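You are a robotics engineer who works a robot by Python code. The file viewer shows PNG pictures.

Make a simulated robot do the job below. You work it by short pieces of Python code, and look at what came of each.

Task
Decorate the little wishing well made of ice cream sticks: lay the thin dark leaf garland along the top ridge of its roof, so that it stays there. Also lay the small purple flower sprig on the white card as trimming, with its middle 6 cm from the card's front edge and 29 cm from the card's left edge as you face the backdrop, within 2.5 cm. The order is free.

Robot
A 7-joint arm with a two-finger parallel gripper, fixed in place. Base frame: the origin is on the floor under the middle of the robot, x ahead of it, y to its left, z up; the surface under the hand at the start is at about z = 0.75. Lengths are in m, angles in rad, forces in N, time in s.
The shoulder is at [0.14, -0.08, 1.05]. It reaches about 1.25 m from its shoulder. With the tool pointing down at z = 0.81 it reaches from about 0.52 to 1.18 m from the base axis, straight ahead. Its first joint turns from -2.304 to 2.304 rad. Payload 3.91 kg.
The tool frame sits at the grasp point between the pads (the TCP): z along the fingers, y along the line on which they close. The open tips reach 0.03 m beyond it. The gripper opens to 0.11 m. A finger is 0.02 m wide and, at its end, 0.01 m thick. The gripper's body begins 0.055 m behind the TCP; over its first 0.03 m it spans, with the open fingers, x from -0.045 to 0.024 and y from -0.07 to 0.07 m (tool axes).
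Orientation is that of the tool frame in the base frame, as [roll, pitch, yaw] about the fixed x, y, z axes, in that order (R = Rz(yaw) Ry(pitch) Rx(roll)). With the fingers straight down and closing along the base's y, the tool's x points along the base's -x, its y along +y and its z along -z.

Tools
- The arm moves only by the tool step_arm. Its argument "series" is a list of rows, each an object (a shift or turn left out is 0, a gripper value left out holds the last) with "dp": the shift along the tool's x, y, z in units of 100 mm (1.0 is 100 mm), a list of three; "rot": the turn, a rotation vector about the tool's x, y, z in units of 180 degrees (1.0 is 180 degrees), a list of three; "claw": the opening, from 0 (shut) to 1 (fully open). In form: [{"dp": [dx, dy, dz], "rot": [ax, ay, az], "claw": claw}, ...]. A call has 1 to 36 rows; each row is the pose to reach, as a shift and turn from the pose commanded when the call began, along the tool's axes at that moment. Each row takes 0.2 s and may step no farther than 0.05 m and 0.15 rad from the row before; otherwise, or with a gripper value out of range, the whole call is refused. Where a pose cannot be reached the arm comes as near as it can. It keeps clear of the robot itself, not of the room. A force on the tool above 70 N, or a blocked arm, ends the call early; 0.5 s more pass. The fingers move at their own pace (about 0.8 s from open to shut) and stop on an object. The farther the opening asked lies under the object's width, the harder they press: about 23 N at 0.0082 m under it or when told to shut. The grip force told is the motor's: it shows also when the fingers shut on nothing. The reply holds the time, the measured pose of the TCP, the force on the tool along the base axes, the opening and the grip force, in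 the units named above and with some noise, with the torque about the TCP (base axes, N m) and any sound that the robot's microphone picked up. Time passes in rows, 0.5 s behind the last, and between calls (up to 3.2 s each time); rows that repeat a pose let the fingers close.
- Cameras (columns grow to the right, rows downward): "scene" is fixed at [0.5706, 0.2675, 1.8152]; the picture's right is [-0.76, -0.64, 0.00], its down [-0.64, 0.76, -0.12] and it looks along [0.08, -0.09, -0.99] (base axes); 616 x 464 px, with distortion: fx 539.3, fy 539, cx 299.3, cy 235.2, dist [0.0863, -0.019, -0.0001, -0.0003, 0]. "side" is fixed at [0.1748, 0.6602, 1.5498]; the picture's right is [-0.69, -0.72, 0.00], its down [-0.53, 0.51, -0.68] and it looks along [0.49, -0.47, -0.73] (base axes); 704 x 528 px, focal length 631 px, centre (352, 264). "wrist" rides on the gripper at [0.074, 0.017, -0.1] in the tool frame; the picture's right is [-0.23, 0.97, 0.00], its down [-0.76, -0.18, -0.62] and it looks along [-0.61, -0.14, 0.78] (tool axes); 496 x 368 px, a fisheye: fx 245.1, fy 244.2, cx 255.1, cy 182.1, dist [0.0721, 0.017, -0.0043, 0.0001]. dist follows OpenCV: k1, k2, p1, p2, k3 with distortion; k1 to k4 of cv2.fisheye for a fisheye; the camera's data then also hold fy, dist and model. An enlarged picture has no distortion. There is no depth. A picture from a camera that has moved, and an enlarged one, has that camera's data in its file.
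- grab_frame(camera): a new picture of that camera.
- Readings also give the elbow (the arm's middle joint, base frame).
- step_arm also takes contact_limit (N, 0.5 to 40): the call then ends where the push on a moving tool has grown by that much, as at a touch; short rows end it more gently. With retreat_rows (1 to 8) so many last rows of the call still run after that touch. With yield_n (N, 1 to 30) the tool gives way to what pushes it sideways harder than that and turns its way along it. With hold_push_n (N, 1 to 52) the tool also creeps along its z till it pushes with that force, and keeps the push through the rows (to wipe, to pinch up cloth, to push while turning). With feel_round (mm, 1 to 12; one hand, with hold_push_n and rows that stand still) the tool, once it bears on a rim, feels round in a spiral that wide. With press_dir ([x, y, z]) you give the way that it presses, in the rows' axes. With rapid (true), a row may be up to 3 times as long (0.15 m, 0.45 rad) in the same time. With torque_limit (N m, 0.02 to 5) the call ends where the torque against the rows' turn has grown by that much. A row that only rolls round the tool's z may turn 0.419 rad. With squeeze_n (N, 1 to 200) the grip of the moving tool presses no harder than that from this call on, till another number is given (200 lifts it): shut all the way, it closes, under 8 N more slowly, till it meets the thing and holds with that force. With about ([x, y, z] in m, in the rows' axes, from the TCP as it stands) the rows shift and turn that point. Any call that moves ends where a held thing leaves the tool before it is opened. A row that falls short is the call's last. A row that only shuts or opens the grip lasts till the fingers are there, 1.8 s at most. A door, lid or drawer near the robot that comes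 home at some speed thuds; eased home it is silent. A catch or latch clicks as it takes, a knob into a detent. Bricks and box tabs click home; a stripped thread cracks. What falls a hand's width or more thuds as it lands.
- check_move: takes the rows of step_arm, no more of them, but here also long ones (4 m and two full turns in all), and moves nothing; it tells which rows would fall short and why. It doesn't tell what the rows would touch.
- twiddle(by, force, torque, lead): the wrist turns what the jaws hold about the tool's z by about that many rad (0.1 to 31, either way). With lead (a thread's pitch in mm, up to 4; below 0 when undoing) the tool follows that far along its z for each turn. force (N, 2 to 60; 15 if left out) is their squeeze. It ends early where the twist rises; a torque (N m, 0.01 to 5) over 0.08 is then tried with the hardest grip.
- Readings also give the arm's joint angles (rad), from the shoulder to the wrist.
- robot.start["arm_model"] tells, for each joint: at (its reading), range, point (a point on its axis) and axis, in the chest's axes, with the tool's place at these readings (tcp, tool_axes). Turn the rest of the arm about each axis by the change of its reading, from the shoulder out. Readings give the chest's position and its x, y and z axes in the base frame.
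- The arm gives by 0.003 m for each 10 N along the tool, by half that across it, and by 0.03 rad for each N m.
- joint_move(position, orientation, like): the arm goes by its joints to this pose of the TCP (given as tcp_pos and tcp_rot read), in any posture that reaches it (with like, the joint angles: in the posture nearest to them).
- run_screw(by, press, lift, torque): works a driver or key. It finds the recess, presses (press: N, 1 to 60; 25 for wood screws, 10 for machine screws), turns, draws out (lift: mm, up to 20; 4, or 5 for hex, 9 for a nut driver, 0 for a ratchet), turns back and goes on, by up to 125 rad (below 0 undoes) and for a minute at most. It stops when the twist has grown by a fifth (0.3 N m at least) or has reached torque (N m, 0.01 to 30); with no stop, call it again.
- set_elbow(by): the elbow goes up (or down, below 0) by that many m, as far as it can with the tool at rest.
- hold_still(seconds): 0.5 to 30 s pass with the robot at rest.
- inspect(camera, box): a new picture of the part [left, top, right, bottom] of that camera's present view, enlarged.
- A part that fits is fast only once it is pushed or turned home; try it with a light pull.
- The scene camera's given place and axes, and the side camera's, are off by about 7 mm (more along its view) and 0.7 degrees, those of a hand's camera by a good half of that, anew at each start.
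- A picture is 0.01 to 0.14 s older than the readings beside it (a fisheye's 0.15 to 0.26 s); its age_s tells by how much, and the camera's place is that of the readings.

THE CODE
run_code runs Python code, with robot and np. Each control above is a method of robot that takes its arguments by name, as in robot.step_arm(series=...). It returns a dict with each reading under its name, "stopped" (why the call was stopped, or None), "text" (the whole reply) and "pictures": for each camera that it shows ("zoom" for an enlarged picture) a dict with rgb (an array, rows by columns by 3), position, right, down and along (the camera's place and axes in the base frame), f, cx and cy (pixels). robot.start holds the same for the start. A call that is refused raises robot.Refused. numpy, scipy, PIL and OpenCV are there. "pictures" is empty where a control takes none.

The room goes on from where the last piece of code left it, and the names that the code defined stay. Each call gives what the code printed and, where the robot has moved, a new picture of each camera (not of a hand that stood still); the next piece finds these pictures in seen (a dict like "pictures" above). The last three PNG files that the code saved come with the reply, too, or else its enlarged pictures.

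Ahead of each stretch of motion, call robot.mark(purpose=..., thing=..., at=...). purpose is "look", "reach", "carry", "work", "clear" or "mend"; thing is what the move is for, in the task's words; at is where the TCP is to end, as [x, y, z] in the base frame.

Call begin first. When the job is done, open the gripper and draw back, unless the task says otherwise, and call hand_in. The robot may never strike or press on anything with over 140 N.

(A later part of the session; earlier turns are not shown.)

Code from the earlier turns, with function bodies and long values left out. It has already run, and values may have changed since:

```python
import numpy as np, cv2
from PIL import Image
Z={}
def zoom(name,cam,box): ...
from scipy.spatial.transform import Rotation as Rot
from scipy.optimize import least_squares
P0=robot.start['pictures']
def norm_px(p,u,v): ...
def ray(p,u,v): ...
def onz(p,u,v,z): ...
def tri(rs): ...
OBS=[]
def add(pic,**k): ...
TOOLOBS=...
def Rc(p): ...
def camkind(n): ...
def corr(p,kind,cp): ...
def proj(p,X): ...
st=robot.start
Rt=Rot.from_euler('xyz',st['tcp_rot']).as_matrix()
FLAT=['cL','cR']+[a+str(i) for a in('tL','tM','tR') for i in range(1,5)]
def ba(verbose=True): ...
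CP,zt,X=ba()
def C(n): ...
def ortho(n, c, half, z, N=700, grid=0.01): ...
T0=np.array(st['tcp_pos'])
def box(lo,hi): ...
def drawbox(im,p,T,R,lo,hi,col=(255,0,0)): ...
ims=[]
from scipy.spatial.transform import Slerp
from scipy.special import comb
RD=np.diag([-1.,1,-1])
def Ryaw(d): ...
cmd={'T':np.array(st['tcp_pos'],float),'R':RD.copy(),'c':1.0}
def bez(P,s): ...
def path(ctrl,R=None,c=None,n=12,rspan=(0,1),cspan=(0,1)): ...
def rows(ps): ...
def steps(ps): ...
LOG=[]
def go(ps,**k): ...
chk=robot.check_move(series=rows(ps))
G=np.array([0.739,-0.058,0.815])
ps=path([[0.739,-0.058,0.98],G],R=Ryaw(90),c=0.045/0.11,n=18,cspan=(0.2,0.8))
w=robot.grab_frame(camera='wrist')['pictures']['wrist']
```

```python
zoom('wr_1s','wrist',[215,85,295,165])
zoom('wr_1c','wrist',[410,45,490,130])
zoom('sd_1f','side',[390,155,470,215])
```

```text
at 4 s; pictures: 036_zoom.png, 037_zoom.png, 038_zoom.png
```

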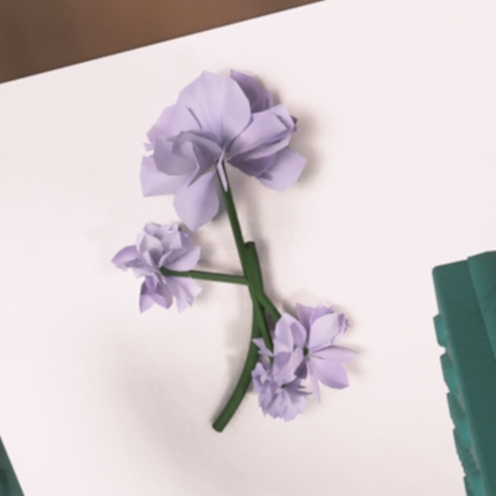

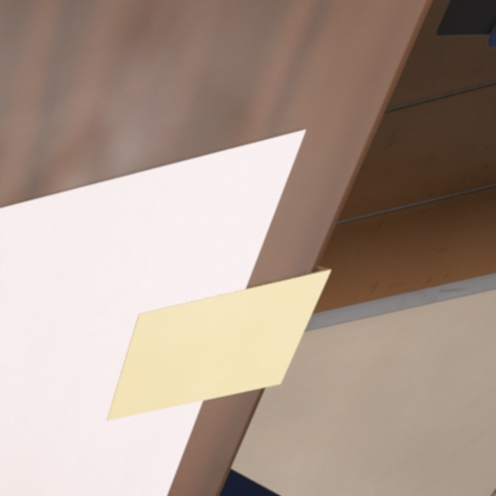

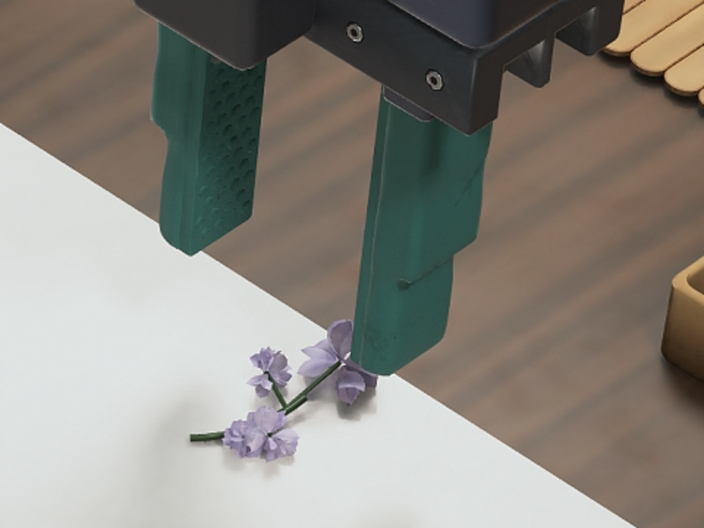

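```python
add('wr_1s',sE=(217,429),s4=(249,246),s2=(163,271),s3=(305,352),sF=(221,160))
add('wr_1c',cR=(306,129.5),tR1=(107,420),tR2=(139,313.5),tR3=(331,268.5),tR4=(281,383.5))
CP,zt,X=ba(); print(CP,zt)
for k in ['cL','cR','sE','sF','s2','s3','gA','gB','rN','rF']: print(k,X[k])
MR=RD.T@Rc(P0['wrist'])  # camera axes in tool
MP=np.array([0.0737,0.0169,-0.1])
def toolpose(p):
    R=Rc(p)@MR.T; return np.array(p['position'])-R@MP,R
T1,R1=toolpose(Z['wr_1']); print(T1,Rot.from_matrix(R1).as_euler('xyz'))
# fingertip corners: far finger (tool -y)
for nm,a,b in(('-x,-y',(150,297),(193,256)),('+x,-y',(121,227),(251,217))):
    q,e=tri([ray(C('wr_1'),*a),ray(C('sd_1f'),*b)]); print(nm,q,e,R1.T@(q-T1))
# from wrist alone: where rays meet tip plane
def intool(n,u,v,z=0.03):
    T,R=toolpose(Z[n]); o,d=ray(C(n),u,v); o=R.T@(o-T); d=R.T@d; return o+d*(z-o[2])/d[2]
for n,x,u,v in TOOLOBS: print(x,intool(n,u,v))
for uv in((121,227),(150,297),(333,181)): print(intool('wr_1',*uv))
im=Z['sd_g1']['rgb'].copy(); im2=Z['sc_g1']['rgb'].copy()
for i,n in((im,'sd_g1'),(im2,'sc_g1')):
    drawbox(i,C(n),T1,R1,(-.023,-.058,-.105),(.023,.058,-.055),(0,255,0))
    drawbox(i,C(n),T1,R1,(-.045,-.016,-.105),(-.02,.016,-.06),(255,0,0))
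    drawbox(i,C(n),T1,R1,(-.034,-.034,-.135),(.034,.034,-.105),(255,255,0))
Image.fromarray(np.hstack([im,cv2.resize(im2,(704,528))])).save('o1.png')
```

```text
('wr_spr', 's2', array([ 2.9269, -0.6654]))
('wr_spr', 's4', array([ 3.1323, -0.4384]))
('wr_1s', 's4', array([ 1.9809, -2.2311]))
{'sc': array([ 0.0018,  0.0021, -0.0043, -0.0052, -0.0004,  0.0041]), 'sd': array([ 0.0014,  0.001 , -0.0057, -0.0029, -0.0081, -0.0055]), 'wr': array([ 0.0019, -0.0007,  0.0038,  0.0002,  0.0005,  0.0055])} 0.7523916816552526
cL [0.5738 0.6345 0.7523]
cR [ 0.5751 -0.083   0.7522]
sE [ 0.7451 -0.0339  0.7543]
sF [ 0.7353 -0.0703  0.7601]
s2 [ 0.7454 -0.0584  0.7581]
s3 [ 0.7316 -0.0439  0.7578]
gA [0.831  0.5143 0.7555]
gB [0.7176 0.431  0.7545]
rN [0.7604 0.4105 0.9239]
rF [0.7859 0.2992 0.9248]
[ 0.7379 -0.0561  0.8145] [-3.1416  0.0001 -1.5711]
-x,-y [ 0.7606 -0.0476  0.788 ] [0.0006, 0.0006] [-0.0085 -0.0227  0.0265]
+x,-y [ 0.7609 -0.0663  0.7878] [0.0005, 0.0005] [ 0.0102 -0.023   0.0267]
[0.01, 0.055, 0.03] [0.0085 0.0558 0.03  ]
[-0.01, 0.055, 0.03] [-0.0116  0.0559  0.03  ]
[0.01, -0.055, 0.03] [ 0.0083 -0.058   0.03  ]
[-0.01, -0.055, 0.03] [-0.0115 -0.0579  0.03  ]
[ 0.0083 -0.0246  0.03  ]
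[-0.0111 -0.0245  0.03  ]
[0.0083 0.0223 0.03  ]
at 4 s; pictures: o1.png
```

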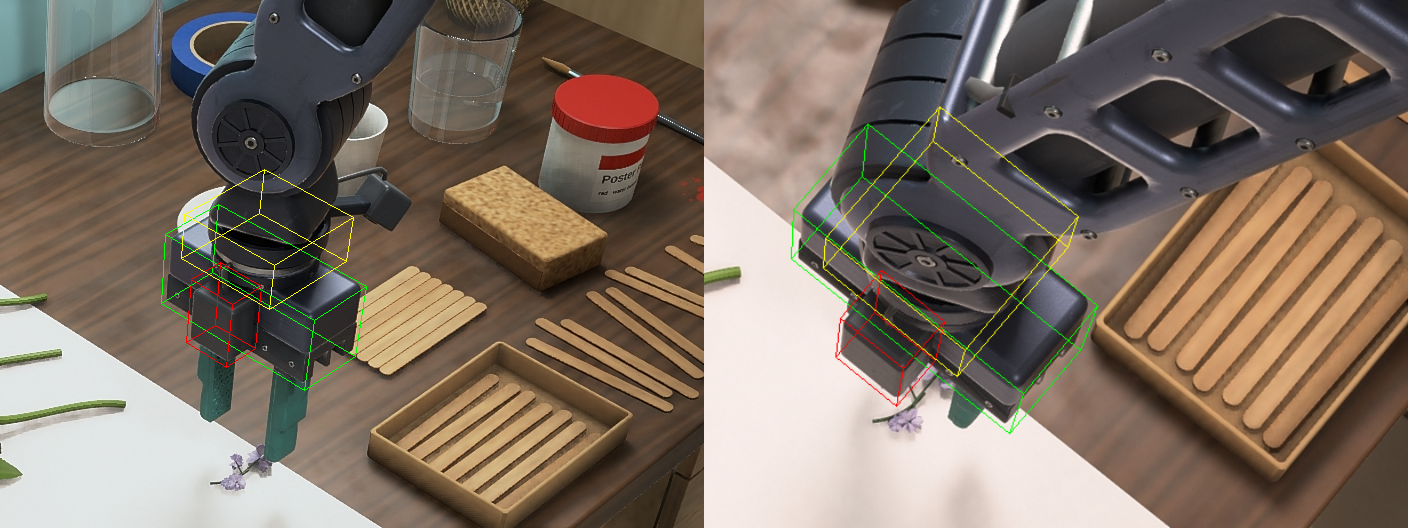

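```python
cmd['T']=T1.copy()
G=np.array([0.738,-0.056,0.7815])
robot.mark(purpose='reach',thing='small purple flower sprig',at=G.tolist())
r=go(path([G],n=7),contact_limit=3)
if r['stopped'] is None:
    r=go([(cmd['T'],cmd['R'],0.0)],squeeze_n=5)
zoom('wr_2','wrist',[190,90,320,220])
zoom('sd_2f','side',[390,165,470,225])
print(toolpose(Z['wr_2'])[0])
```

```text
clock: 6.2
tcp_pos: [0.7374, -0.0597, 0.7804]
tcp_rot: [3.14, -0.001, -1.573]
force: [0.1, 0.3, 0.5]
wrist_torque: [-0.02, -0.02, 0.0]
grip_width: 0.0439
gripper_force: 0.1
joint angles: [0.147, 0.709, 0.218, 2.084, -0.379, 0.387, -1.197]
elbow: [0.5213, -0.1288, 1.4346]
joints allow a turn about the tool's z of: [5.585, -2.443]
chest position: [0.1404, -0.0006, 1.0504]
chest axes: [[1.0, 0.0, -0.0001], [0.0, 1.0, 0.0], [0.0001, 0.0, 1.0]]
cmd [ 0.738  -0.056   0.7815] stopped None
clock: 8.6
tcp_pos: [0.7372, -0.06, 0.7805]
tcp_rot: [3.142, -0.001, -1.573]
force: [0.9, 0.0, 0.4]
mean force: [-0.22, 0.16, 0.63]
wrist_torque: [0.01, -0.05, 0.05]
grip_width: 0.017
gripper_force: 3.8
joint angles: [0.145, 0.709, 0.215, 2.086, -0.38, 0.384, -1.196]
elbow: [0.5236, -0.1292, 1.4325]
joints allow a turn about the tool's z of: [5.585, -2.443]
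chest position: [0.1404, -0.0006, 1.0504]
chest axes: [[1.0, 0.0, -0.0001], [0.0, 1.0, 0.0], [0.0001, 0.0, 1.0]]
cmd [ 0.738  -0.056   0.7815] stopped None
[ 0.7381 -0.0573  0.7813]
at 9 s; pictures: scene, wrist, side, 041_zoom.png, 042_zoom.png
```

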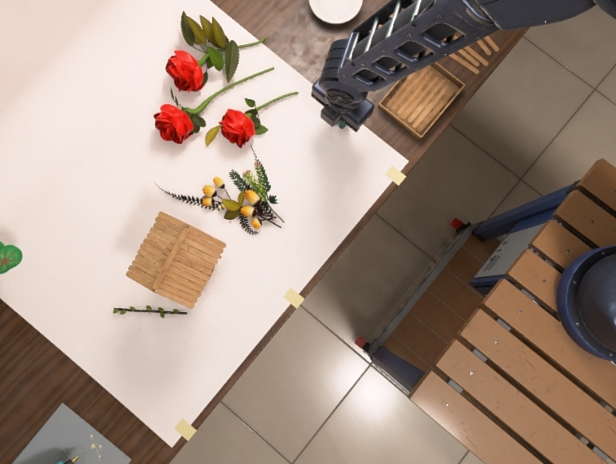

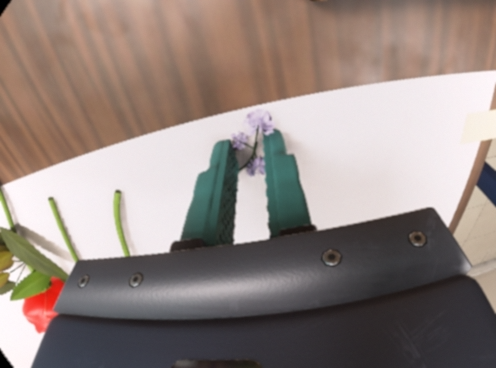

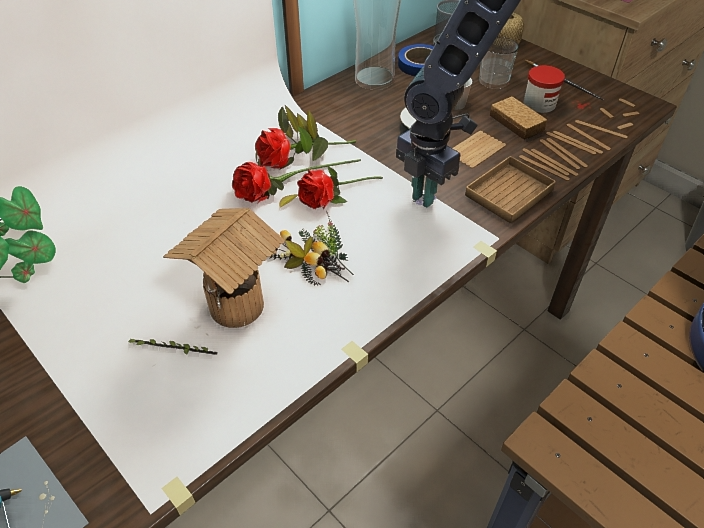

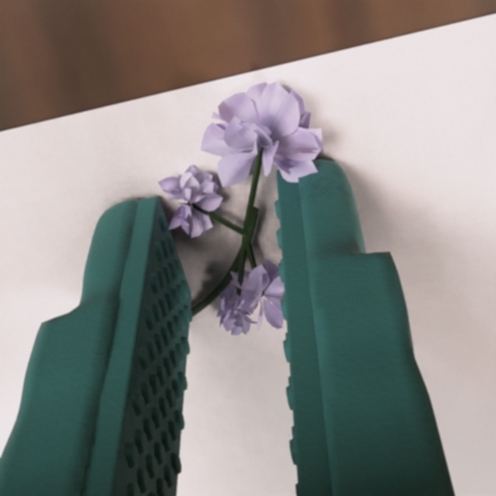

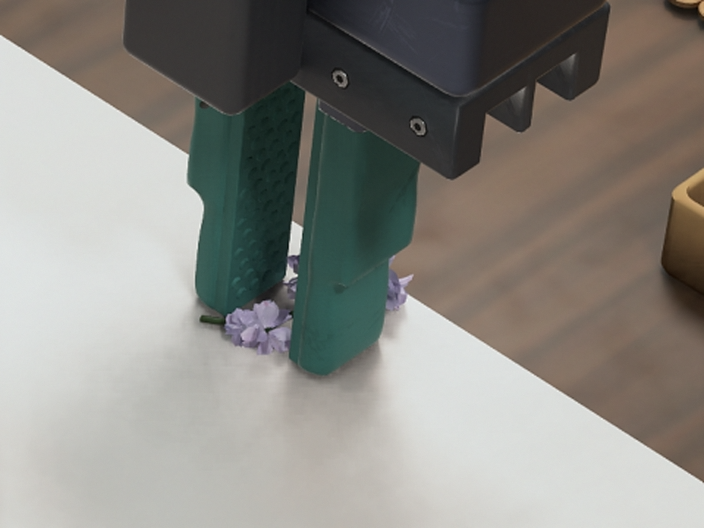

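```python
def wellpts():
    a=X['rN']-X['rF']; a[2]=0; a/=np.linalg.norm(a); b=np.array([a[1],-a[0],0]); m=(X['rN']+X['rF'])/2
    P=[m+a*s+b*t+[0,0,-abs(t)*0.55-d] for s in np.linspace(-.064,.064,40) for t in np.linspace(-.068,.068,41) for d in(0,.006)]
    P+=[[m[0]+.052*np.cos(q),m[1]+.052*np.sin(q),z] for q in np.linspace(0,6.28,60) for z in np.linspace(.75,.85,12)]
    P+=[m+a*s+[0,0,-d] for s in(-.058,.058) for d in np.linspace(0,.15,30)]
    return np.array(P)
WP=wellpts()
def clear(T,R,c):
    q=(WP-T)@R; h=c*0.055
    B={'body':((-.024,-.058,-.105),(.024,.058,-.055)),'motor':((-.046,-.017,-.105),(-.02,.017,-.058)),'cam':((.03,-.005,-.13),(.1,.04,-.085)),
       'f':((-.011,-h-.016,-.06),(.011,h+.016,.03))}
    d={k:np.linalg.norm(np.maximum(np.maximum(np.array(lo)-q,q-np.array(hi)),0),axis=1).min() for k,(lo,hi) in B.items()}
    d['wrist']=np.hypot(np.maximum(np.hypot(q[:,0],q[:,1])-.036,0),np.maximum(np.maximum(-.2-q[:,2],q[:,2]+.1),0)).min()
    d['joint']=(np.linalg.norm(q-[0,0,-.205],axis=1)-.06).min()
    k=min(d,key=d.get); return round(float(d[k]),4),k
S=np.array([0.634,0.3435,0.7815])
for yaw in(15,36,50,70,90): print(yaw,clear(S,Ryaw(yaw),.3))
ps=path([[0.738,-0.056,0.93],[0.62,0.05,0.88],[0.62,0.3435,0.92],S+[0,0,0.02]],R=Ryaw(36),n=20,rspan=(.1,.85))
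print(steps(ps))
for p in ps: print(p[0],clear(p[0],p[1],.2))
ga=X['gA']-X['gB']; ga[2]=0; L=np.linalg.norm(ga); ga/=L; gm=(X['gA']+X['gB'])/2; gy=np.degrees(np.arctan2(ga[1],ga[0])); print(L,gy,gm)
def Rg(yaw,pitch,roll=0): return Rot.from_euler('ZYX',[yaw,pitch,-roll],degrees=True).as_matrix()@RD
for s in(0,.019):
  for pit in(0,10,15,20,25):
    out=[]
    for rol in(0,3):
        R=Rg(gy,pit,rol); T=gm+ga*s-R[:,2]*0.03
        out.append(clear(T,R,.25))
    print(s,pit,out)
```

```text
15 (0.0236, 'motor')
36 (0.0212, 'motor')
50 (0.0161, 'body')
70 (0.0085, 'body')
90 (0.0083, 'body')
(np.float64(0.0407520539036811), 0.09851575568780718)
[ 0.738  -0.056   0.7847] (0.2873, 'motor')
[ 0.7377 -0.0557  0.7942] (0.287, 'motor')
[ 0.7362 -0.0542  0.8097] (0.2853, 'motor')
[ 0.7318 -0.0494  0.8301] (0.2801, 'motor')
[ 0.7227 -0.0376  0.8519] (0.2688, 'motor')
[ 0.709  -0.0165  0.8698] (0.25, 'motor')
[0.6936 0.0125 0.8814] (0.2249, 'motor')
[0.6787 0.0465 0.888 ] (0.1961, 'motor')
[0.6653 0.0838 0.891 ] (0.1659, 'motor')
[0.6538 0.1229 0.8913] (0.1365, 'motor')
[0.6446 0.1626 0.8894] (0.1101, 'motor')
[0.6375 0.2015 0.8855] (0.087, 'motor')
[0.6326 0.2384 0.8794] (0.0695, 'motor')
[0.6297 0.2721 0.8708] (0.0592, 'motor')
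[0.6287 0.3009 0.8594] (0.0472, 'body')
[0.6292 0.323  0.8448] (0.0344, 'motor')
[0.6308 0.3366 0.8285] (0.0259, 'motor')
[0.6325 0.3422 0.8141] (0.023, 'motor')
[0.6336 0.3434 0.8047] (0.0216, 'motor')
[0.634  0.3435 0.8015] (0.0212, 'motor')
0.14069644906241618 36.30399290713156 [0.7743 0.4726 0.755 ]
0 0 [(0.0, 'body'), (0.0024, 'body')]
0 10 [(0.0, 'body'), (0.0036, 'body')]
0 15 [(0.0018, 'body'), (0.0075, 'body')]
0 20 [(0.0053, 'body'), (0.0113, 'body')]
0 25 [(0.0144, 'body'), (0.0174, 'body')]
0.019 0 [(0.0, 'body'), (0.0024, 'body')]
0.019 10 [(0.0044, 'body'), (0.01, 'body')]
0.019 15 [(0.0113, 'body'), (0.0149, 'body')]
0.019 20 [(0.0213, 'body'), (0.0233, 'body')]
0.019 25 [(0.0312, 'body'), (0.0326, 'body')]
at 9 s; pictures: none, as the robot has not moved
```

```python
robot.mark(purpose='carry',thing='small purple flower sprig',at=S.tolist())
ps=path([[0.738,-0.056,0.93],[0.62,0.05,0.88],[0.62,0.3435,0.92],S+[0,0,0.012]],R=Ryaw(36),n=20,rspan=(.1,.85))
r=go(ps)
zoom('wr_3','wrist',[190,90,320,220])
zoom('sd_3','side',[220,200,400,380])
print(toolpose(Z['wr_3'])[0])
```

```text
clock: 13.1
tcp_pos: [0.6333, 0.3419, 0.792]
tcp_rot: [-3.139, -0.003, -2.514]
force: [-0.4, -0.9, -0.1]
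wrist_torque: [0.0, 0.0, 0.01]
grip_width: 0.0155
gripper_force: 5.4
joint angles: [-0.668, 0.721, 0.047, 1.967, -0.073, 0.457, 0.145]
elbow: [0.4468, 0.1635, 1.4259]
joints allow a turn about the tool's z of: [3.84, -4.014]
chest position: [0.1404, -0.0006, 1.0504]
chest axes: [[1.0, 0.0, -0.0001], [0.0, 1.0, 0.0], [0.0001, 0.0, 1.0]]
cmd [0.634  0.3435 0.7935] stopped None
[0.6325 0.3419 0.7936]
at 13 s; pictures: scene, wrist, side, 045_zoom.png, 046_zoom.png
```

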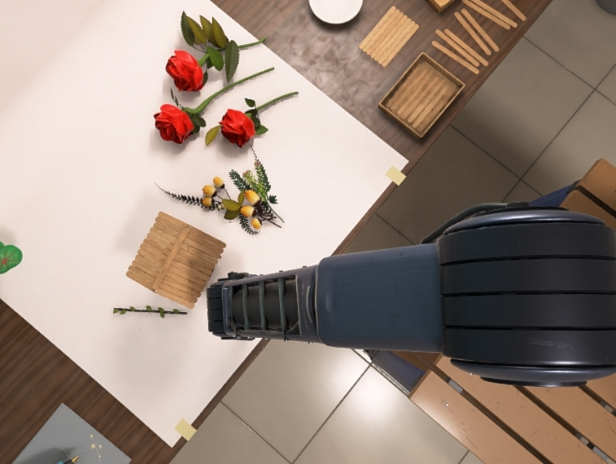

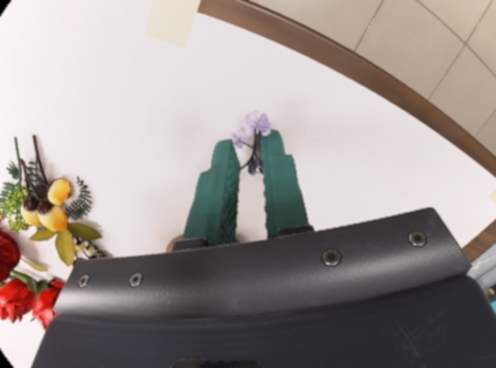

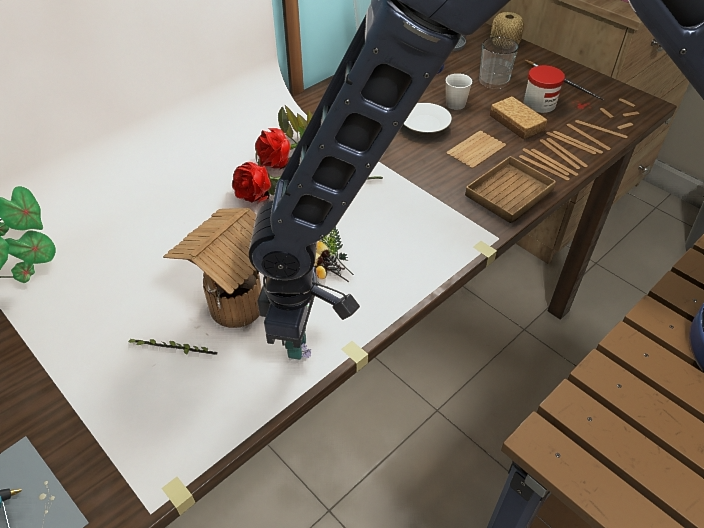

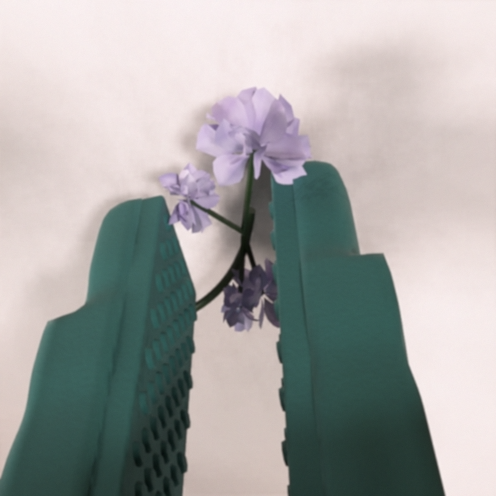

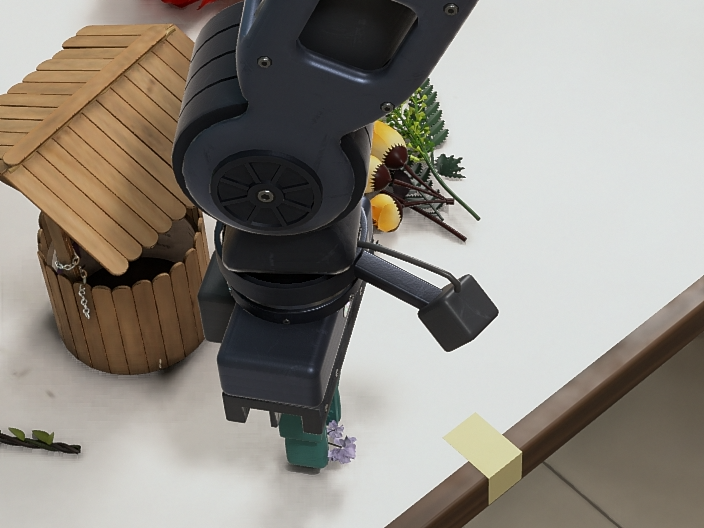

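```python
zoom('wr_3t','wrist',[135,0,215,60])
r=go(path([S+[0.001,0.001,0]],n=4),contact_limit=3)
robot.mark(purpose='clear',thing='small purple flower sprig',at=(S+[0,0,0.04]).tolist())
cmd['c']=0.0155/0.11
r=go(path([cmd['T']],c=0.036/0.11,n=3))
zoom('wr_4','wrist',[190,90,320,220])
T4,R4=toolpose(Z['wr_4']); print(T4)
RG=Rg(gy,15); gp=gm+ga*0.019; gp[2]=0.7503+0.0007+0.01*np.sin(np.radians(15))
TG=gp-RG[:,2]*0.03; PRE=TG-RG[:,2]*0.03+np.array([-0.59,0.806,0])*0.0
ps=path([cmd['T']+[0,0,0.11],[0.56,0.46,0.82],[0.68,0.56,0.84],PRE+[-0.01,0.05,0.05],PRE],R=RG,c=0.026/0.11,n=18,rspan=(.3,.9),cspan=(.4,.8))
print(steps(ps),TG,clear(TG,RG,.25))
for p in ps: print(p[0],clear(*p))
```

```text
clock: 14.3
tcp_pos: [0.6341, 0.3429, 0.7817]
tcp_rot: [-3.139, -0.001, -2.514]
force: [0.1, -0.1, 0.5]
wrist_torque: [-0.02, 0.03, -0.04]
grip_width: 0.0143
gripper_force: 3.3
joint angles: [-0.67, 0.742, 0.045, 1.96, -0.075, 0.442, 0.147]
elbow: [0.4472, 0.1689, 1.4218]
joints allow a turn about the tool's z of: [3.84, -4.014]
chest position: [0.1404, -0.0006, 1.0504]
chest axes: [[1.0, 0.0, -0.0001], [0.0, 1.0, 0.0], [0.0001, 0.0, 1.0]]
cmd [0.635  0.3445 0.7815] stopped None
clock: 15.9
tcp_pos: [0.6333, 0.3413, 0.7812]
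tcp_rot: [-3.139, -0.001, -2.514]
force: [-0.3, -0.6, -0.2]
mean force: [0.14, -0.04, 0.02]
wrist_torque: [0.01, 0.0, -0.02]
grip_width: 0.0363
gripper_force: 0.1
joint angles: [-0.67, 0.74, 0.045, 1.963, -0.075, 0.44, 0.147]
elbow: [0.4491, 0.1688, 1.4174]
joints allow a turn about the tool's z of: [3.84, -4.014]
chest position: [0.1404, -0.0006, 1.0504]
chest axes: [[1.0, 0.0, -0.0001], [0.0, 1.0, 0.0], [0.0001, 0.0, 1.0]]
cmd [0.635  0.3445 0.7815] stopped None
[0.6338 0.3437 0.7822]
(np.float64(0.031742137557266764), 0.03780640433338378) [0.7959 0.4885 0.7826] (0.0116, 'body')
[0.635  0.3445 0.7843] (0.0201, 'motor')
[0.6347 0.345  0.7925] (0.0202, 'motor')
[0.6333 0.3475 0.8057] (0.021, 'motor')
[0.6297 0.3554 0.8217] (0.0227, 'motor')
[0.6245 0.3726 0.835 ] (0.0248, 'motor')
[0.6216 0.3976 0.8416] (0.027, 'body')
[0.6248 0.4263 0.8434] (0.0189, 'body')
[0.6353 0.4551 0.8432] (0.0215, 'body')
[0.6533 0.4813 0.8425] (0.0314, 'body')
[0.6771 0.5024 0.8422] (0.041, 'body')
[0.7042 0.5169 0.842 ] (0.0499, 'body')
[0.7321 0.5243 0.8413] (0.0523, 'body')
[0.7581 0.5248 0.839 ] (0.047, 'body')
[0.7792 0.5191 0.8341] (0.0373, 'body')
[0.793  0.5097 0.8266] (0.0255, 'body')
[0.7995 0.5008 0.8189] (0.0166, 'body')
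[0.8017 0.495  0.8135] (0.0127, 'body')
[0.8022 0.4931 0.8115] (0.0116, 'body')
at 16 s; pictures: scene, wrist, side, 048_zoom.png, 051_zoom.png
```

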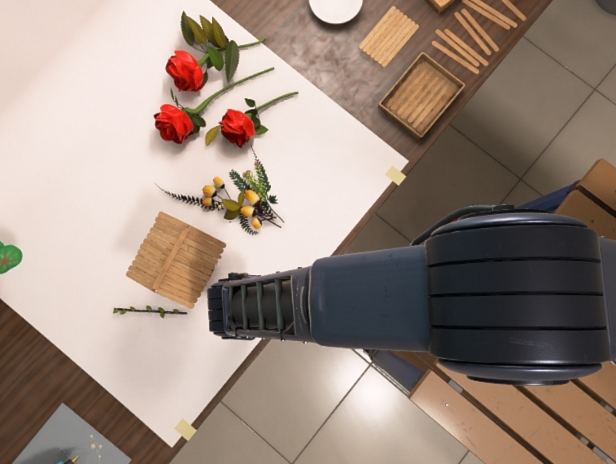

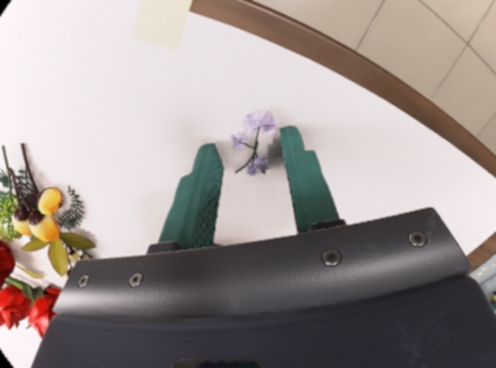

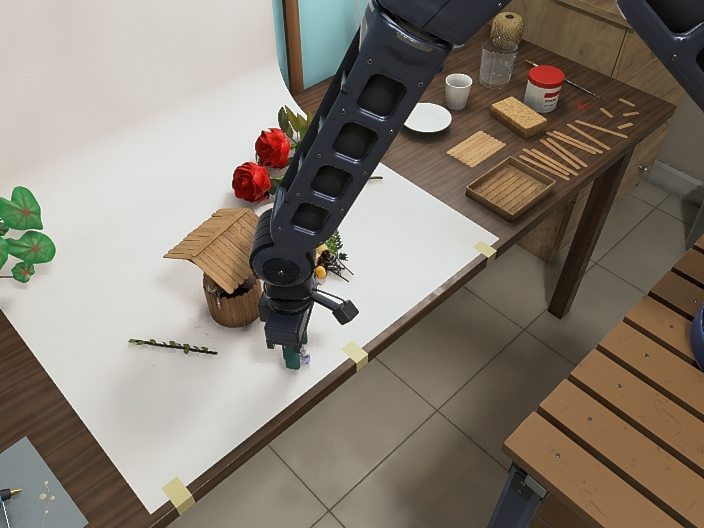

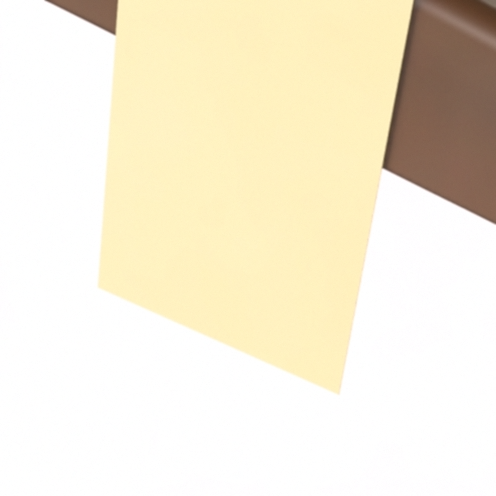

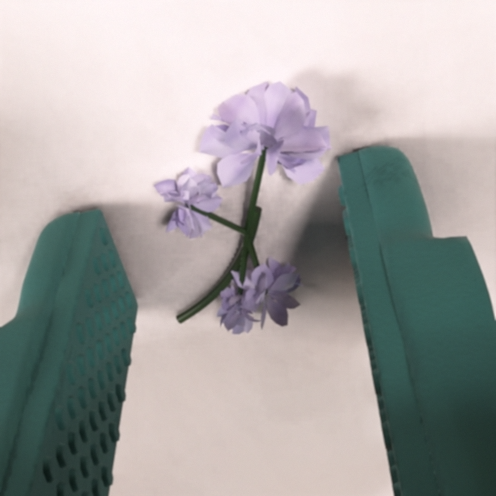

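```python
add('wr_3t',tM1=(339.5,394),tM2=(98,288))
# points fixed in the tool, seen in pictures: (picture, wrist picture giving the tool pose, sx, sy, half opening, u, v)
TIPS=[('wr_fR','wr_fR',1,1,.055,93,152),('wr_fR','wr_fR',-1,1,.055,94,332),('wr_fL','wr_fL',1,-1,.055,325,97),('wr_fL','wr_fL',-1,-1,.055,413,248),
      ('wr_1','wr_1',1,-1,.02195,121,227),('wr_1','wr_1',-1,-1,.02195,150,297),('wr_1','wr_1',1,1,.02195,333,181),
      ('sd_1f','wr_1',-1,-1,.02195,193,256),('sd_1f','wr_1',1,-1,.02195,251,217),
      ('wr_4','wr_4',1,-1,.01815,100,207),('wr_4','wr_4',-1,-1,.01815,137,302),('wr_4','wr_4',1,1,.01815,336,157)]
def ba(verbose=True):
    names=sorted({o[1] for o in OBS if sum(q[1]==o[1] for q in OBS)>1})
    X0=[tri([ray(Z[o[0]],o[2],o[3]) for o in OBS if o[1]==n])[0] for n in names]
    def un(x): return {'sc':x[:6],'sd':x[6:12],'wr':x[12:18]},x[18],dict(zip(names,x[22:].reshape(-1,3)))
    def res(x,det=False):
        cp,zt,X=un(x); r=[];D=[]; tp=x[19:22]
        C={n:corr(Z[n],camkind(n),cp) for n in {o[0] for o in OBS+TIPS}}
        for pic,n,u,v in OBS:
            if n not in X: continue
            pxmm=C[pic]['f']/((X[n]-C[pic]['position'])@C[pic]['along'])*0.001
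            s=np.hypot(1.0 if n in FLAT else 2.0,pxmm*(0.15 if n in FLAT else 0.4))
            e=(proj(C[pic],X[n])-[u,v]); r+=list(e/s); D.append((pic,n,e/pxmm))
        for pic,wp,sx,sy,h,u,v in TIPS:
            T,R=toolpose(Z[wp]); Q=T+R@np.array([sx*tp[0],sy*(h+tp[1]),tp[2]])
            pxmm=C[pic]['f']/((Q-C[pic]['position'])@C[pic]['along'])*0.001
            e=proj(C[pic],Q)-[u,v]; r+=list(e/np.hypot(1.5,pxmm*.3)); D.append((pic,'tip',e/pxmm))
        r+=list((tp-[.0095,.0005,.0295])/.0004)
        for k,sp,sr in(('sc',.005,.008),('sd',.005,.008),('wr',.003,.005)):
            r+=list(cp[k][:3]/(sp*np.array([1,1,1.6])))+list(cp[k][3:]/sr)
        for n in FLAT: r.append((X[n][2]-zt)/0.0005)
        r.append((zt-0.751)/0.004)
        return D if det else np.array(r)
    s=least_squares(res,np.r_[np.zeros(18),0.751,.0095,.0005,.0295,np.ravel(X0)],x_scale=0.001)
    if verbose:
        print('tip',s.x[19:22])
        for d in res(s.x,True):
            if np.linalg.norm(d[2])>0.6: print(d)
    return un(s.x)
CP,zt,X=ba(); print(CP,zt)
for k in ['cL','cR','gA','gB','rN','rF']: print(k,X[k])
WP=wellpts()
ga=X['gA']-X['gB']; ga[2]=0; L=np.linalg.norm(ga); ga/=L; gm=(X['gA']+X['gB'])/2; gy=np.degrees(np.arctan2(ga[1],ga[0])); print(L,gy,gm)
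gn=np.array([-ga[1],ga[0],0])
RG=Rg(gy,15); gp=gm+ga*0.019; gp[2]=0.7503+0.0007+0.01*np.sin(np.radians(15))
TG=gp-RG[:,2]*0.03; PRE=TG-RG[:,2]*0.025+gn*0.004
ps=path([cmd['T']+[0,0,0.11],[0.56,0.46,0.82],[0.68,0.55,0.84],PRE+[-0.01,0.04,0.05],PRE],R=RG,c=0.028/0.11,n=18,rspan=(.3,.9),cspan=(.4,.8))
print(steps(ps),TG,clear(TG,RG,.25),min(clear(*p) for p in ps))
```

```text
tip [0.0095 0.0005 0.0294]
('wr_all', 'gB', array([ 0.4673, -1.2586]))
('wr_spr', 's2', array([ 0.6261, -0.0677]))
('wr_spr', 's4', array([ 0.6567, -0.0704]))
('sd_1f', 'tip', array([-0.7042, -0.1031]))
{'sc': array([ 0.0012,  0.0016, -0.0021, -0.0066,  0.0001,  0.004 ]), 'sd': array([ 0.0006,  0.0019, -0.0047, -0.0043, -0.0076, -0.0063]), 'wr': array([ 0.0026, -0.0018,  0.0064,  0.0032,  0.0001,  0.0049])} 0.7496298169785856
cL [0.5734 0.6354 0.7495]
cR [ 0.5748 -0.0825  0.7495]
gA [0.8309 0.5151 0.7522]
gB [0.7175 0.4317 0.7513]
rN [0.7604 0.4112 0.9209]
rF [0.786  0.2998 0.9218]
0.1407826130757682 36.33593999103196 [0.7742 0.4734 0.7518]
(np.float64(0.030888384842795928), 0.037808111362486) [0.7958 0.4893 0.7826] (0.011, 'body') (0.0132, 'body')
at 16 s; pictures: none, as the robot has not moved
```

```python
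robot.mark(purpose='reach',thing='thin dark leaf garland',at=TG.tolist())
r=go(ps)
zoom('wr_5','wrist',[130,10,380,260])
zoom('sd_5','side',[70,190,290,390])
T5,R5=toolpose(Z['wr_5']); print(T5,Rot.from_matrix(RG.T@R5).as_rotvec())
```

```text
clock: 19.9
tcp_pos: [0.7994, 0.4944, 0.806]
tcp_rot: [-3.138, -0.264, -2.507]
force: [0.2, 0.5, -0.2]
wrist_torque: [0.0, 0.04, 0.03]
grip_width: 0.0281
gripper_force: 0.1
joint angles: [-0.684, 1.086, 0.058, 1.122, -0.035, 1.199, 0.101]
elbow: [0.5261, 0.2358, 1.2608]
joints allow a turn about the tool's z of: [3.316, -3.491]
chest position: [0.1404, -0.0006, 1.0504]
chest axes: [[1.0, 0.0, -0.0001], [0.0, 1.0, 0.0], [0.0001, 0.0, 1.0]]
cmd [0.7986 0.4963 0.8067] stopped None
[0.7973 0.4966 0.8044] [0.0033 0.0006 0.0009]
at 20 s; pictures: scene, wrist, side, 054_zoom.png, 055_zoom.png
```

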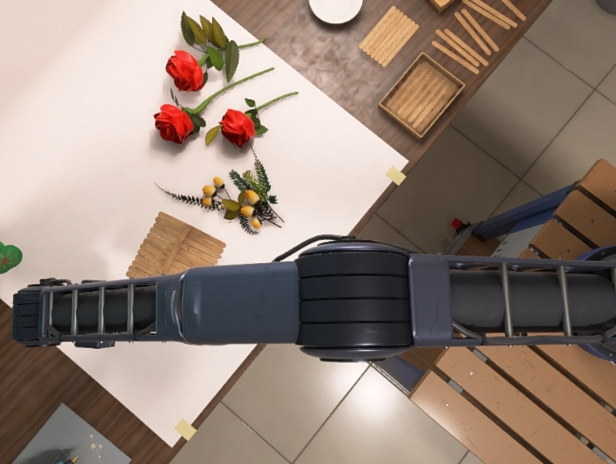

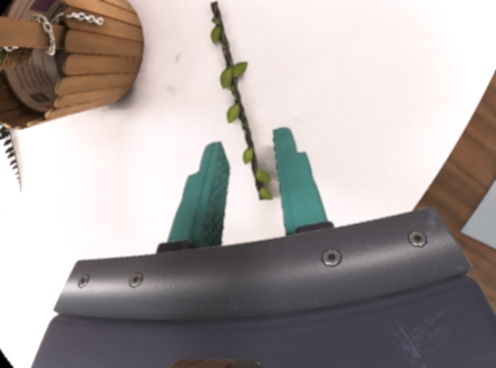

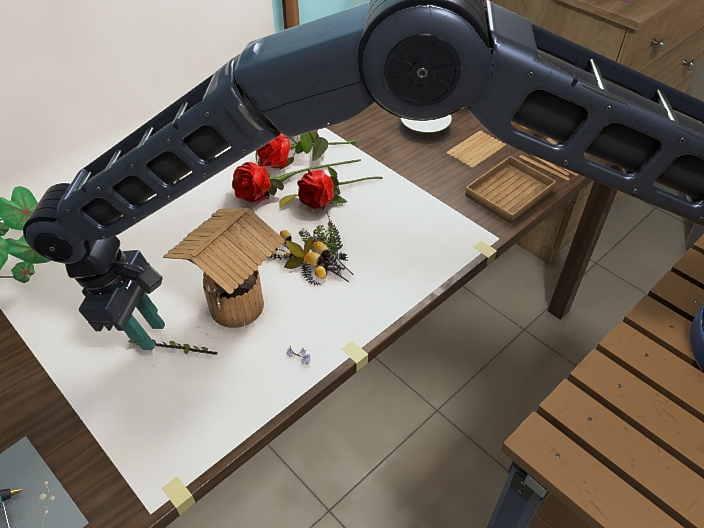

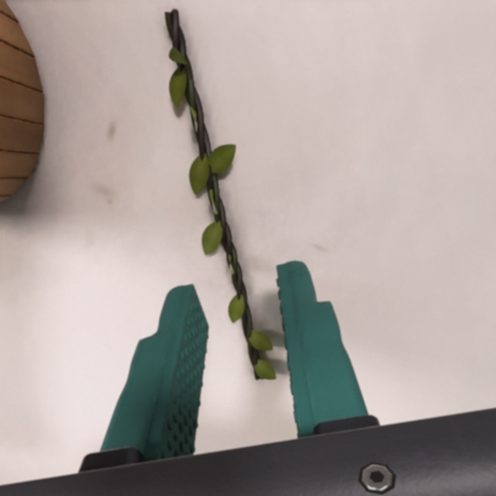

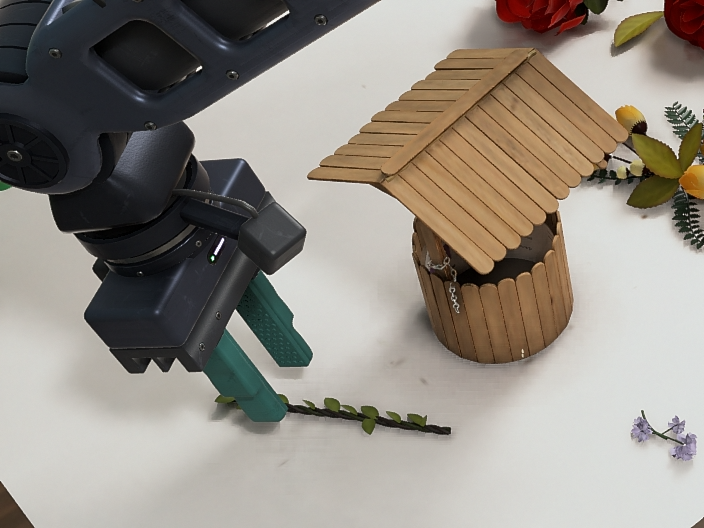

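```python
zoom('wr_5a','wrist',[200,105,300,205])
zoom('wr_5b','wrist',[170,0,280,110])
zoom('sd_5f','side',[120,308,224,386])
```

```text
at 20 s; pictures: 057_zoom.png, 058_zoom.png, 059_zoom.png
```

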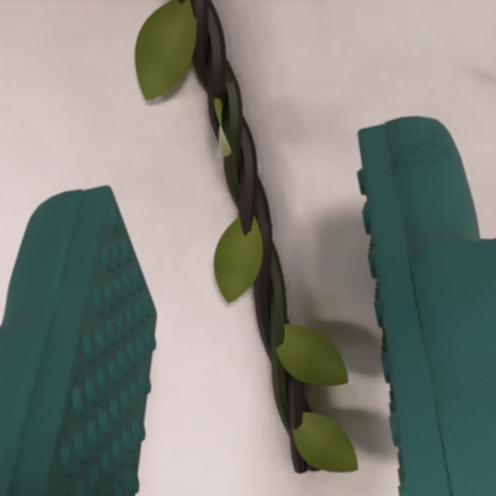

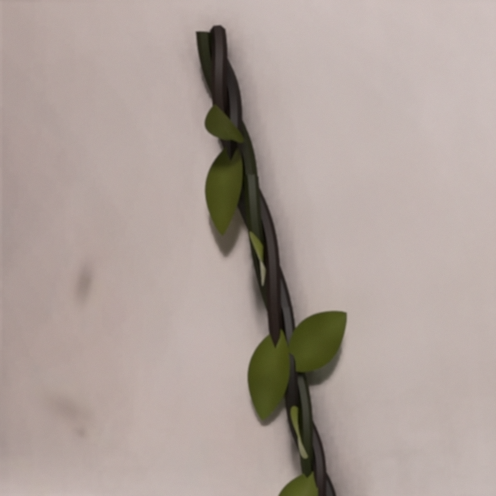

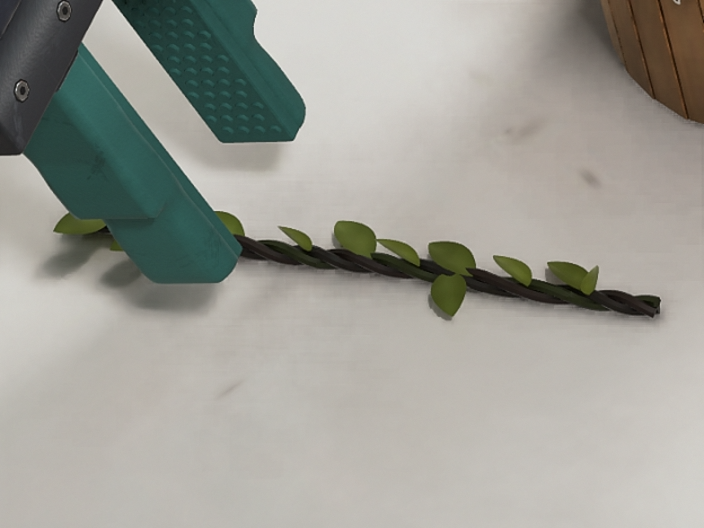

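```python
OBS[:]=[o for o in OBS if not(o[0]=='wr_all' and o[1]=='gB')]
add('sc_gar',l1=(54,232),l2=(104,238),l3=(166,187),l4=(280,179),l5=(360,192),l6=(399,267),l7=(459,205),u1=(235,216),u2=(319,221),u3=(418,231))
add('sd_gar',l1=(53,231),l2=(109,249),l3=(201,213),l4=(336,222),l5=(429,243),l6=(451,317),l7=(547,264),u1=(278,227),u2=(377,240),u3=(492,255))
add('wr_5a',l1=(357,470),l2=(348,382),l3=(228,303),l4=(147,100),u1=(226,156),gA=(306,468))
add('wr_5b',l5=(263,422),l6=(346,312),l7=(222,235),u2=(305,459),u3=(264,286),gB=(212,31))
TIPS+=[('wr_5a','wr_5a',1,-1,.01405,109,185),('wr_5a','wr_5a',-1,-1,.01405,157,314),('wr_5a','wr_5a',1,1,.01405,358,131),
       ('sd_5f','wr_5a',-1,-1,.01405,220,143),('sd_5f','wr_5a',1,-1,.01405,294,141)]
CP,zt,X=ba(); print(CP,zt)
ga=X['gA']-X['gB']; ga[2]=0; L=np.linalg.norm(ga); ga/=L; gm=(X['gA']+X['gB'])/2; gy=np.degrees(np.arctan2(ga[1],ga[0])); print(L,gy,gm)
gn=np.array([-ga[1],ga[0],0])
for k in sorted(X):
    if k[0] in 'glu': d=X[k]-gm; print(k,np.array([d@ga,d@gn,X[k][2]-zt]))
for k in ['rN','rF']: print(k,X[k])
for sx in(1,-1):
    q=T5+R5@[sx*.01,0,.03]; d=q-gm; print(np.array([d@ga,d@gn,q[2]-zt]))
for a,b in(((109,185),(294,141)),((157,314),(220,143))):
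    q,e=tri([ray(C('wr_5a'),*a),ray(C('sd_5f'),*b)]); print(q,e,R5.T@(q-T5))
```

```text
tip [0.0096 0.0007 0.0298]
('sd_gar', 'gB', array([-0.3629,  0.7232]))
('wr_spr', 'sE', array([0.6176, 0.0382]))
('wr_spr', 's2', array([ 0.6988, -0.1043]))
('wr_spr', 's4', array([ 0.7214, -0.1019]))
('sc_roof', 'rN', array([-0.916 ,  0.1668]))
('sd_well', 'e4', array([0.615 , 0.0538]))
('sc_gar', 'l4', array([-0.5955,  0.1986]))
('sc_gar', 'u3', array([-0.6254, -0.7611]))
('sd_gar', 'u3', array([-0.5481,  0.5959]))
('wr_5b', 'u3', array([-0.2512, -0.5642]))
('wr_5b', 'gB', array([-0.5841, -0.1796]))
('sd_1f', 'tip', array([-0.6357, -0.2215]))
{'sc': array([ 0.0024, -0.0018, -0.0039, -0.0098, -0.0008,  0.003 ]), 'sd': array([-0.0001, -0.0015, -0.0072, -0.0079, -0.0071, -0.0091]), 'wr': array([ 0.0027, -0.0021,  0.0061,  0.0022, -0.0002,  0.004 ])} 0.749380918101762
0.14096963376624153 36.20233731814996 [0.7744 0.4746 0.7501]
gA [ 0.0705 -0.      0.001 ]
gB [-0.0705 -0.      0.0003]
l1 [0.0694 0.0084 0.0065]
l2 [0.0558 0.0095 0.0045]
l3 [ 0.0409 -0.0056  0.0017]
l4 [ 0.0098 -0.0099  0.0001]
l5 [-0.0131 -0.0078  0.0002]
l6 [-0.0268  0.0121  0.0031]
l7 [-0.0427 -0.0059  0.0028]
u1 [0.0177 0.0007 0.0107]
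u2 [-0.0056  0.0002  0.0108]
u3 [-0.0332  0.0005  0.0119]
rN [0.761  0.4117 0.9203]
rF [0.7868 0.3    0.9211]
[0.014  0.0041 0.0286]
[0.0333 0.0041 0.0234]
[0.7927 0.4741 0.7778] [0.0002, 0.0002] [ 0.0095 -0.0153  0.0301]
[0.8077 0.4854 0.7729] [0.0, 0.0] [-0.0098 -0.015   0.03  ]
at 20 s; pictures: none, as the robot has not moved
```

```python
def key(p): return tuple(np.round(p['position'],4))
def adj(p,e):
    T,R=toolpose(p); dR=Rot.from_rotvec(e[3:]).as_matrix(); q=dict(p)
    q['position']=T+e[:3]+dR@(np.array(p['position'])-T); q['right'],q['down'],q['along']=(dR@Rc(p)).T
    return q
PE={}
def Zp(n,pe=None):
    pe=PE if pe is None else pe; p=Z[n]
    return adj(p,pe[key(p)]) if camkind(n)=='wr' and key(p) in pe else p
def C(n): return corr(Zp(n),camkind(n),CP)
def ba(verbose=True):
    names=sorted({o[1] for o in OBS if sum(q[1]==o[1] for q in OBS)>1})
    X0=[tri([ray(Z[o[0]],o[2],o[3]) for o in OBS if o[1]==n])[0] for n in names]
    pics={o[0] for o in OBS+TIPS}|{o[1] for o in TIPS}
    ks=sorted({key(Z[n]) for n in pics if camkind(n)=='wr'}); m=22+6*len(ks)
    def un(x): return {'sc':x[:6],'sd':x[6:12],'wr':x[12:18]},x[18],dict(zip(names,x[m:].reshape(-1,3))),dict(zip(ks,x[22:m].reshape(-1,6)))
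    def res(x,det=False):
        cp,zt,X,pe=un(x); r=[];D=[]; tp=x[19:22]
        ZZ={n:Zp(n,pe) for n in pics}
        C={n:corr(ZZ[n],camkind(n),cp) for n in pics}
        for pic,n,u,v in OBS:
            if n not in X: continue
            pxmm=C[pic]['f']/((X[n]-C[pic]['position'])@C[pic]['along'])*0.001
            s=np.hypot(1.0 if n in FLAT else 1.5,pxmm*(0.15 if n in FLAT else 0.3))
            e=(proj(C[pic],X[n])-[u,v]); r+=list(e/s); D.append((pic,n,e/pxmm))
        for pic,wp,sx,sy,h,u,v in TIPS:
            T,R=toolpose(ZZ[wp]); Q=T+R@np.array([sx*tp[0],sy*(h+tp[1]),tp[2]])
            pxmm=C[pic]['f']/((Q-C[pic]['position'])@C[pic]['along'])*0.001
            e=proj(C[pic],Q)-[u,v]; r+=list(e/np.hypot(1.5,pxmm*.3)); D.append((pic,'tip',e/pxmm))
        r+=list((tp-[.0095,.0005,.0295])/.0004)
        for k,sp,sr in(('sc',.005,.008),('sd',.005,.008),('wr',.003,.005)):
            r+=list(cp[k][:3]/(sp*np.array([1,1,1.6])))+list(cp[k][3:]/sr)
        for e in pe.values(): r+=list(e[:3]/.001)+list(e[3:]/.0015)
        for n in FLAT: r.append((X[n][2]-zt)/0.0004)
        r.append((zt-0.751)/0.004)
        return D if det else np.array(r)
    s=least_squares(res,np.r_[np.zeros(18),0.751,.0095,.0005,.0295,np.zeros(m-22),np.ravel(X0)],x_scale=0.001,loss='soft_l1',max_nfev=15)
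    if verbose:
        print('tip',s.x[19:22])
        for d in res(s.x,True):
            if np.linalg.norm(d[2])>0.6: print(d)
    return un(s.x)
CP,zt,X,PE=ba(); print(CP,zt)
for k,v in PE.items(): print(np.array(k),v)
ga=X['gA']-X['gB']; ga[2]=0; L=np.linalg.norm(ga); ga/=L; gm=(X['gA']+X['gB'])/2; gy=np.degrees(np.arctan2(ga[1],ga[0])); print(L,gy,gm)
gn=np.array([-ga[1],ga[0],0])
for k in sorted(X):
    if k[0] in 'glu': d=X[k]-gm; print(k,np.array([d@ga,d@gn,X[k][2]-zt]))
for k in ['rN','rF','cL','cR']: print(k,X[k])
T5,R5=toolpose(Zp('wr_5'))
for sx in(1,-1):
    q=T5+R5@[sx*.01,0,.03]; d=q-gm; print(np.array([d@ga,d@gn,q[2]-zt]))
print(T5)
```

```text
tip [0.0097 0.0018 0.0269]
('sc_tM', 'tM1', array([0.1267, 1.0089]))
('wr_tM', 'tM1', array([0.8469, 0.3675]))
('wr_tM', 'tM2', array([0.3905, 0.8175]))
('wr_all', 'tM3', array([0.4465, 1.3361]))
('wr_all', 'tM4', array([0.3198, 1.0181]))
('sc_gar', 'gA', array([0.1238, 1.4328]))
('sd_gar', 'gA', array([ 0.16  , -1.3531]))
('sd_gar', 'gB', array([0.0112, 0.8739]))
('sd_spr', 'sE', array([-0.0933, -0.615 ]))
('sd_spr', 's2', array([-0.0856, -0.8036]))
('sd_spr', 's4', array([-0.3856, -0.6026]))
('sc_roof', 'rN', array([-0.1521, -0.5818]))
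('sc_roof', 'rF', array([ 0.5207, -1.0994]))
('sc_roof', 'e1', array([ 0.2678, -0.7013]))
('sc_roof', 'e2', array([ 0.4416, -1.0413]))
('sc_roof', 'e3', array([ 0.3456, -1.8098]))
('sc_roof', 'e4', array([ 0.0348, -1.4038]))
('sd_ridge', 'rN', array([ 0.4976, -0.3739]))
('sd_well', 'e1', array([ 0.3146, -1.0671]))
('sd_well', 'e2', array([ 0.0065, -0.9257]))
('sd_well', 'e4', array([ 0.6625, -0.4335]))
('wr_3t', 'tM1', array([-0.4321, -0.9184]))
('wr_3t', 'tM2', array([-0.3637, -0.9794]))
('sc_gar', 'l1', array([0.1977, 1.3638]))
('sc_gar', 'l2', array([0.0749, 1.4798]))
('sc_gar', 'l3', array([-0.2708,  0.8618]))
('sc_gar', 'l4', array([-0.651 ,  0.0453]))
('sc_gar', 'u3', array([-0.2852, -0.9997]))
('sd_gar', 'l1', array([ 0.2492, -1.7994]))
('sd_gar', 'l2', array([ 0.1298, -1.3896]))
('sd_gar', 'l5', array([-0.0787,  0.9846]))
('sd_gar', 'u2', array([-0.5741,  0.2919]))
('sd_gar', 'u3', array([-0.4081,  0.838 ]))
('wr_fR', 'tip', array([1.4624, 0.169 ]))
('wr_fR', 'tip', array([ 1.306 , -0.1569]))
('wr_1', 'tip', array([ 1.378 , -0.1667]))
('sd_1f', 'tip', array([-3.4879,  2.1598]))
('sd_1f', 'tip', array([-2.7089,  1.9027]))
('wr_4', 'tip', array([ 1.728 , -0.1686]))
('wr_5a', 'tip', array([ 1.4061, -0.2242]))
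('sd_5f', 'tip', array([-0.5892,  0.6512]))
('sd_5f', 'tip', array([-0.5968,  0.6755]))
{'sc': array([ 0.0015,  0.0012, -0.0011, -0.0019,  0.0018,  0.0064]), 'sd': array([-0.0004,  0.0005,  0.0008,  0.0002, -0.004 , -0.0046]), 'wr': array([ 0.0021, -0.0004,  0.0021, -0.0006, -0.0007,  0.0005])} 0.7540106549057962
[0.5628 0.3125 0.8936] [ 0.0025 -0.003   0.0013 -0.0002 -0.      0.0003]
[0.5638 0.3145 0.8821] [ 0. -0.  0.  0. -0.  0.]
[ 0.5693 -0.0658  1.1827] [ 0.0019 -0.0021  0.0001 -0.0005 -0.0006 -0.0009]
[ 0.721  -0.1298  0.9145] [ 0.0003 -0.0022  0.0002 -0.0001 -0.0002 -0.0004]
[0.7506 0.4837 0.92  ] [ 0.0009 -0.0075  0.0007 -0.0003 -0.0001  0.0001]
0.1380842082001289 36.56090386029598 [0.7745 0.4665 0.7576]
gA [0.069  0.     0.0067]
gB [-0.069  -0.      0.0005]
l1 [0.0678 0.0083 0.0129]
l2 [0.0549 0.0094 0.0099]
l3 [ 0.0411 -0.006   0.0044]
l4 [ 0.0111 -0.0106  0.0003]
l5 [-0.0117 -0.0084 -0.0004]
l6 [-0.0255  0.0117  0.0038]
l7 [-0.0413 -0.0064  0.0023]
u1 [0.0186 0.0002 0.0122]
u2 [-0.0043 -0.0004  0.0111]
u3 [-0.0318  0.0001  0.0117]
rN [0.7619 0.4047 0.924 ]
rF [0.7876 0.2937 0.9247]
cL [0.5766 0.6281 0.7529]
cR [ 0.5762 -0.0866  0.754 ]
[0.015  0.004  0.0247]
[0.0344 0.0039 0.0195]
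[0.7982 0.4891 0.805 ]
at 20 s; pictures: none, as the robot has not moved
```

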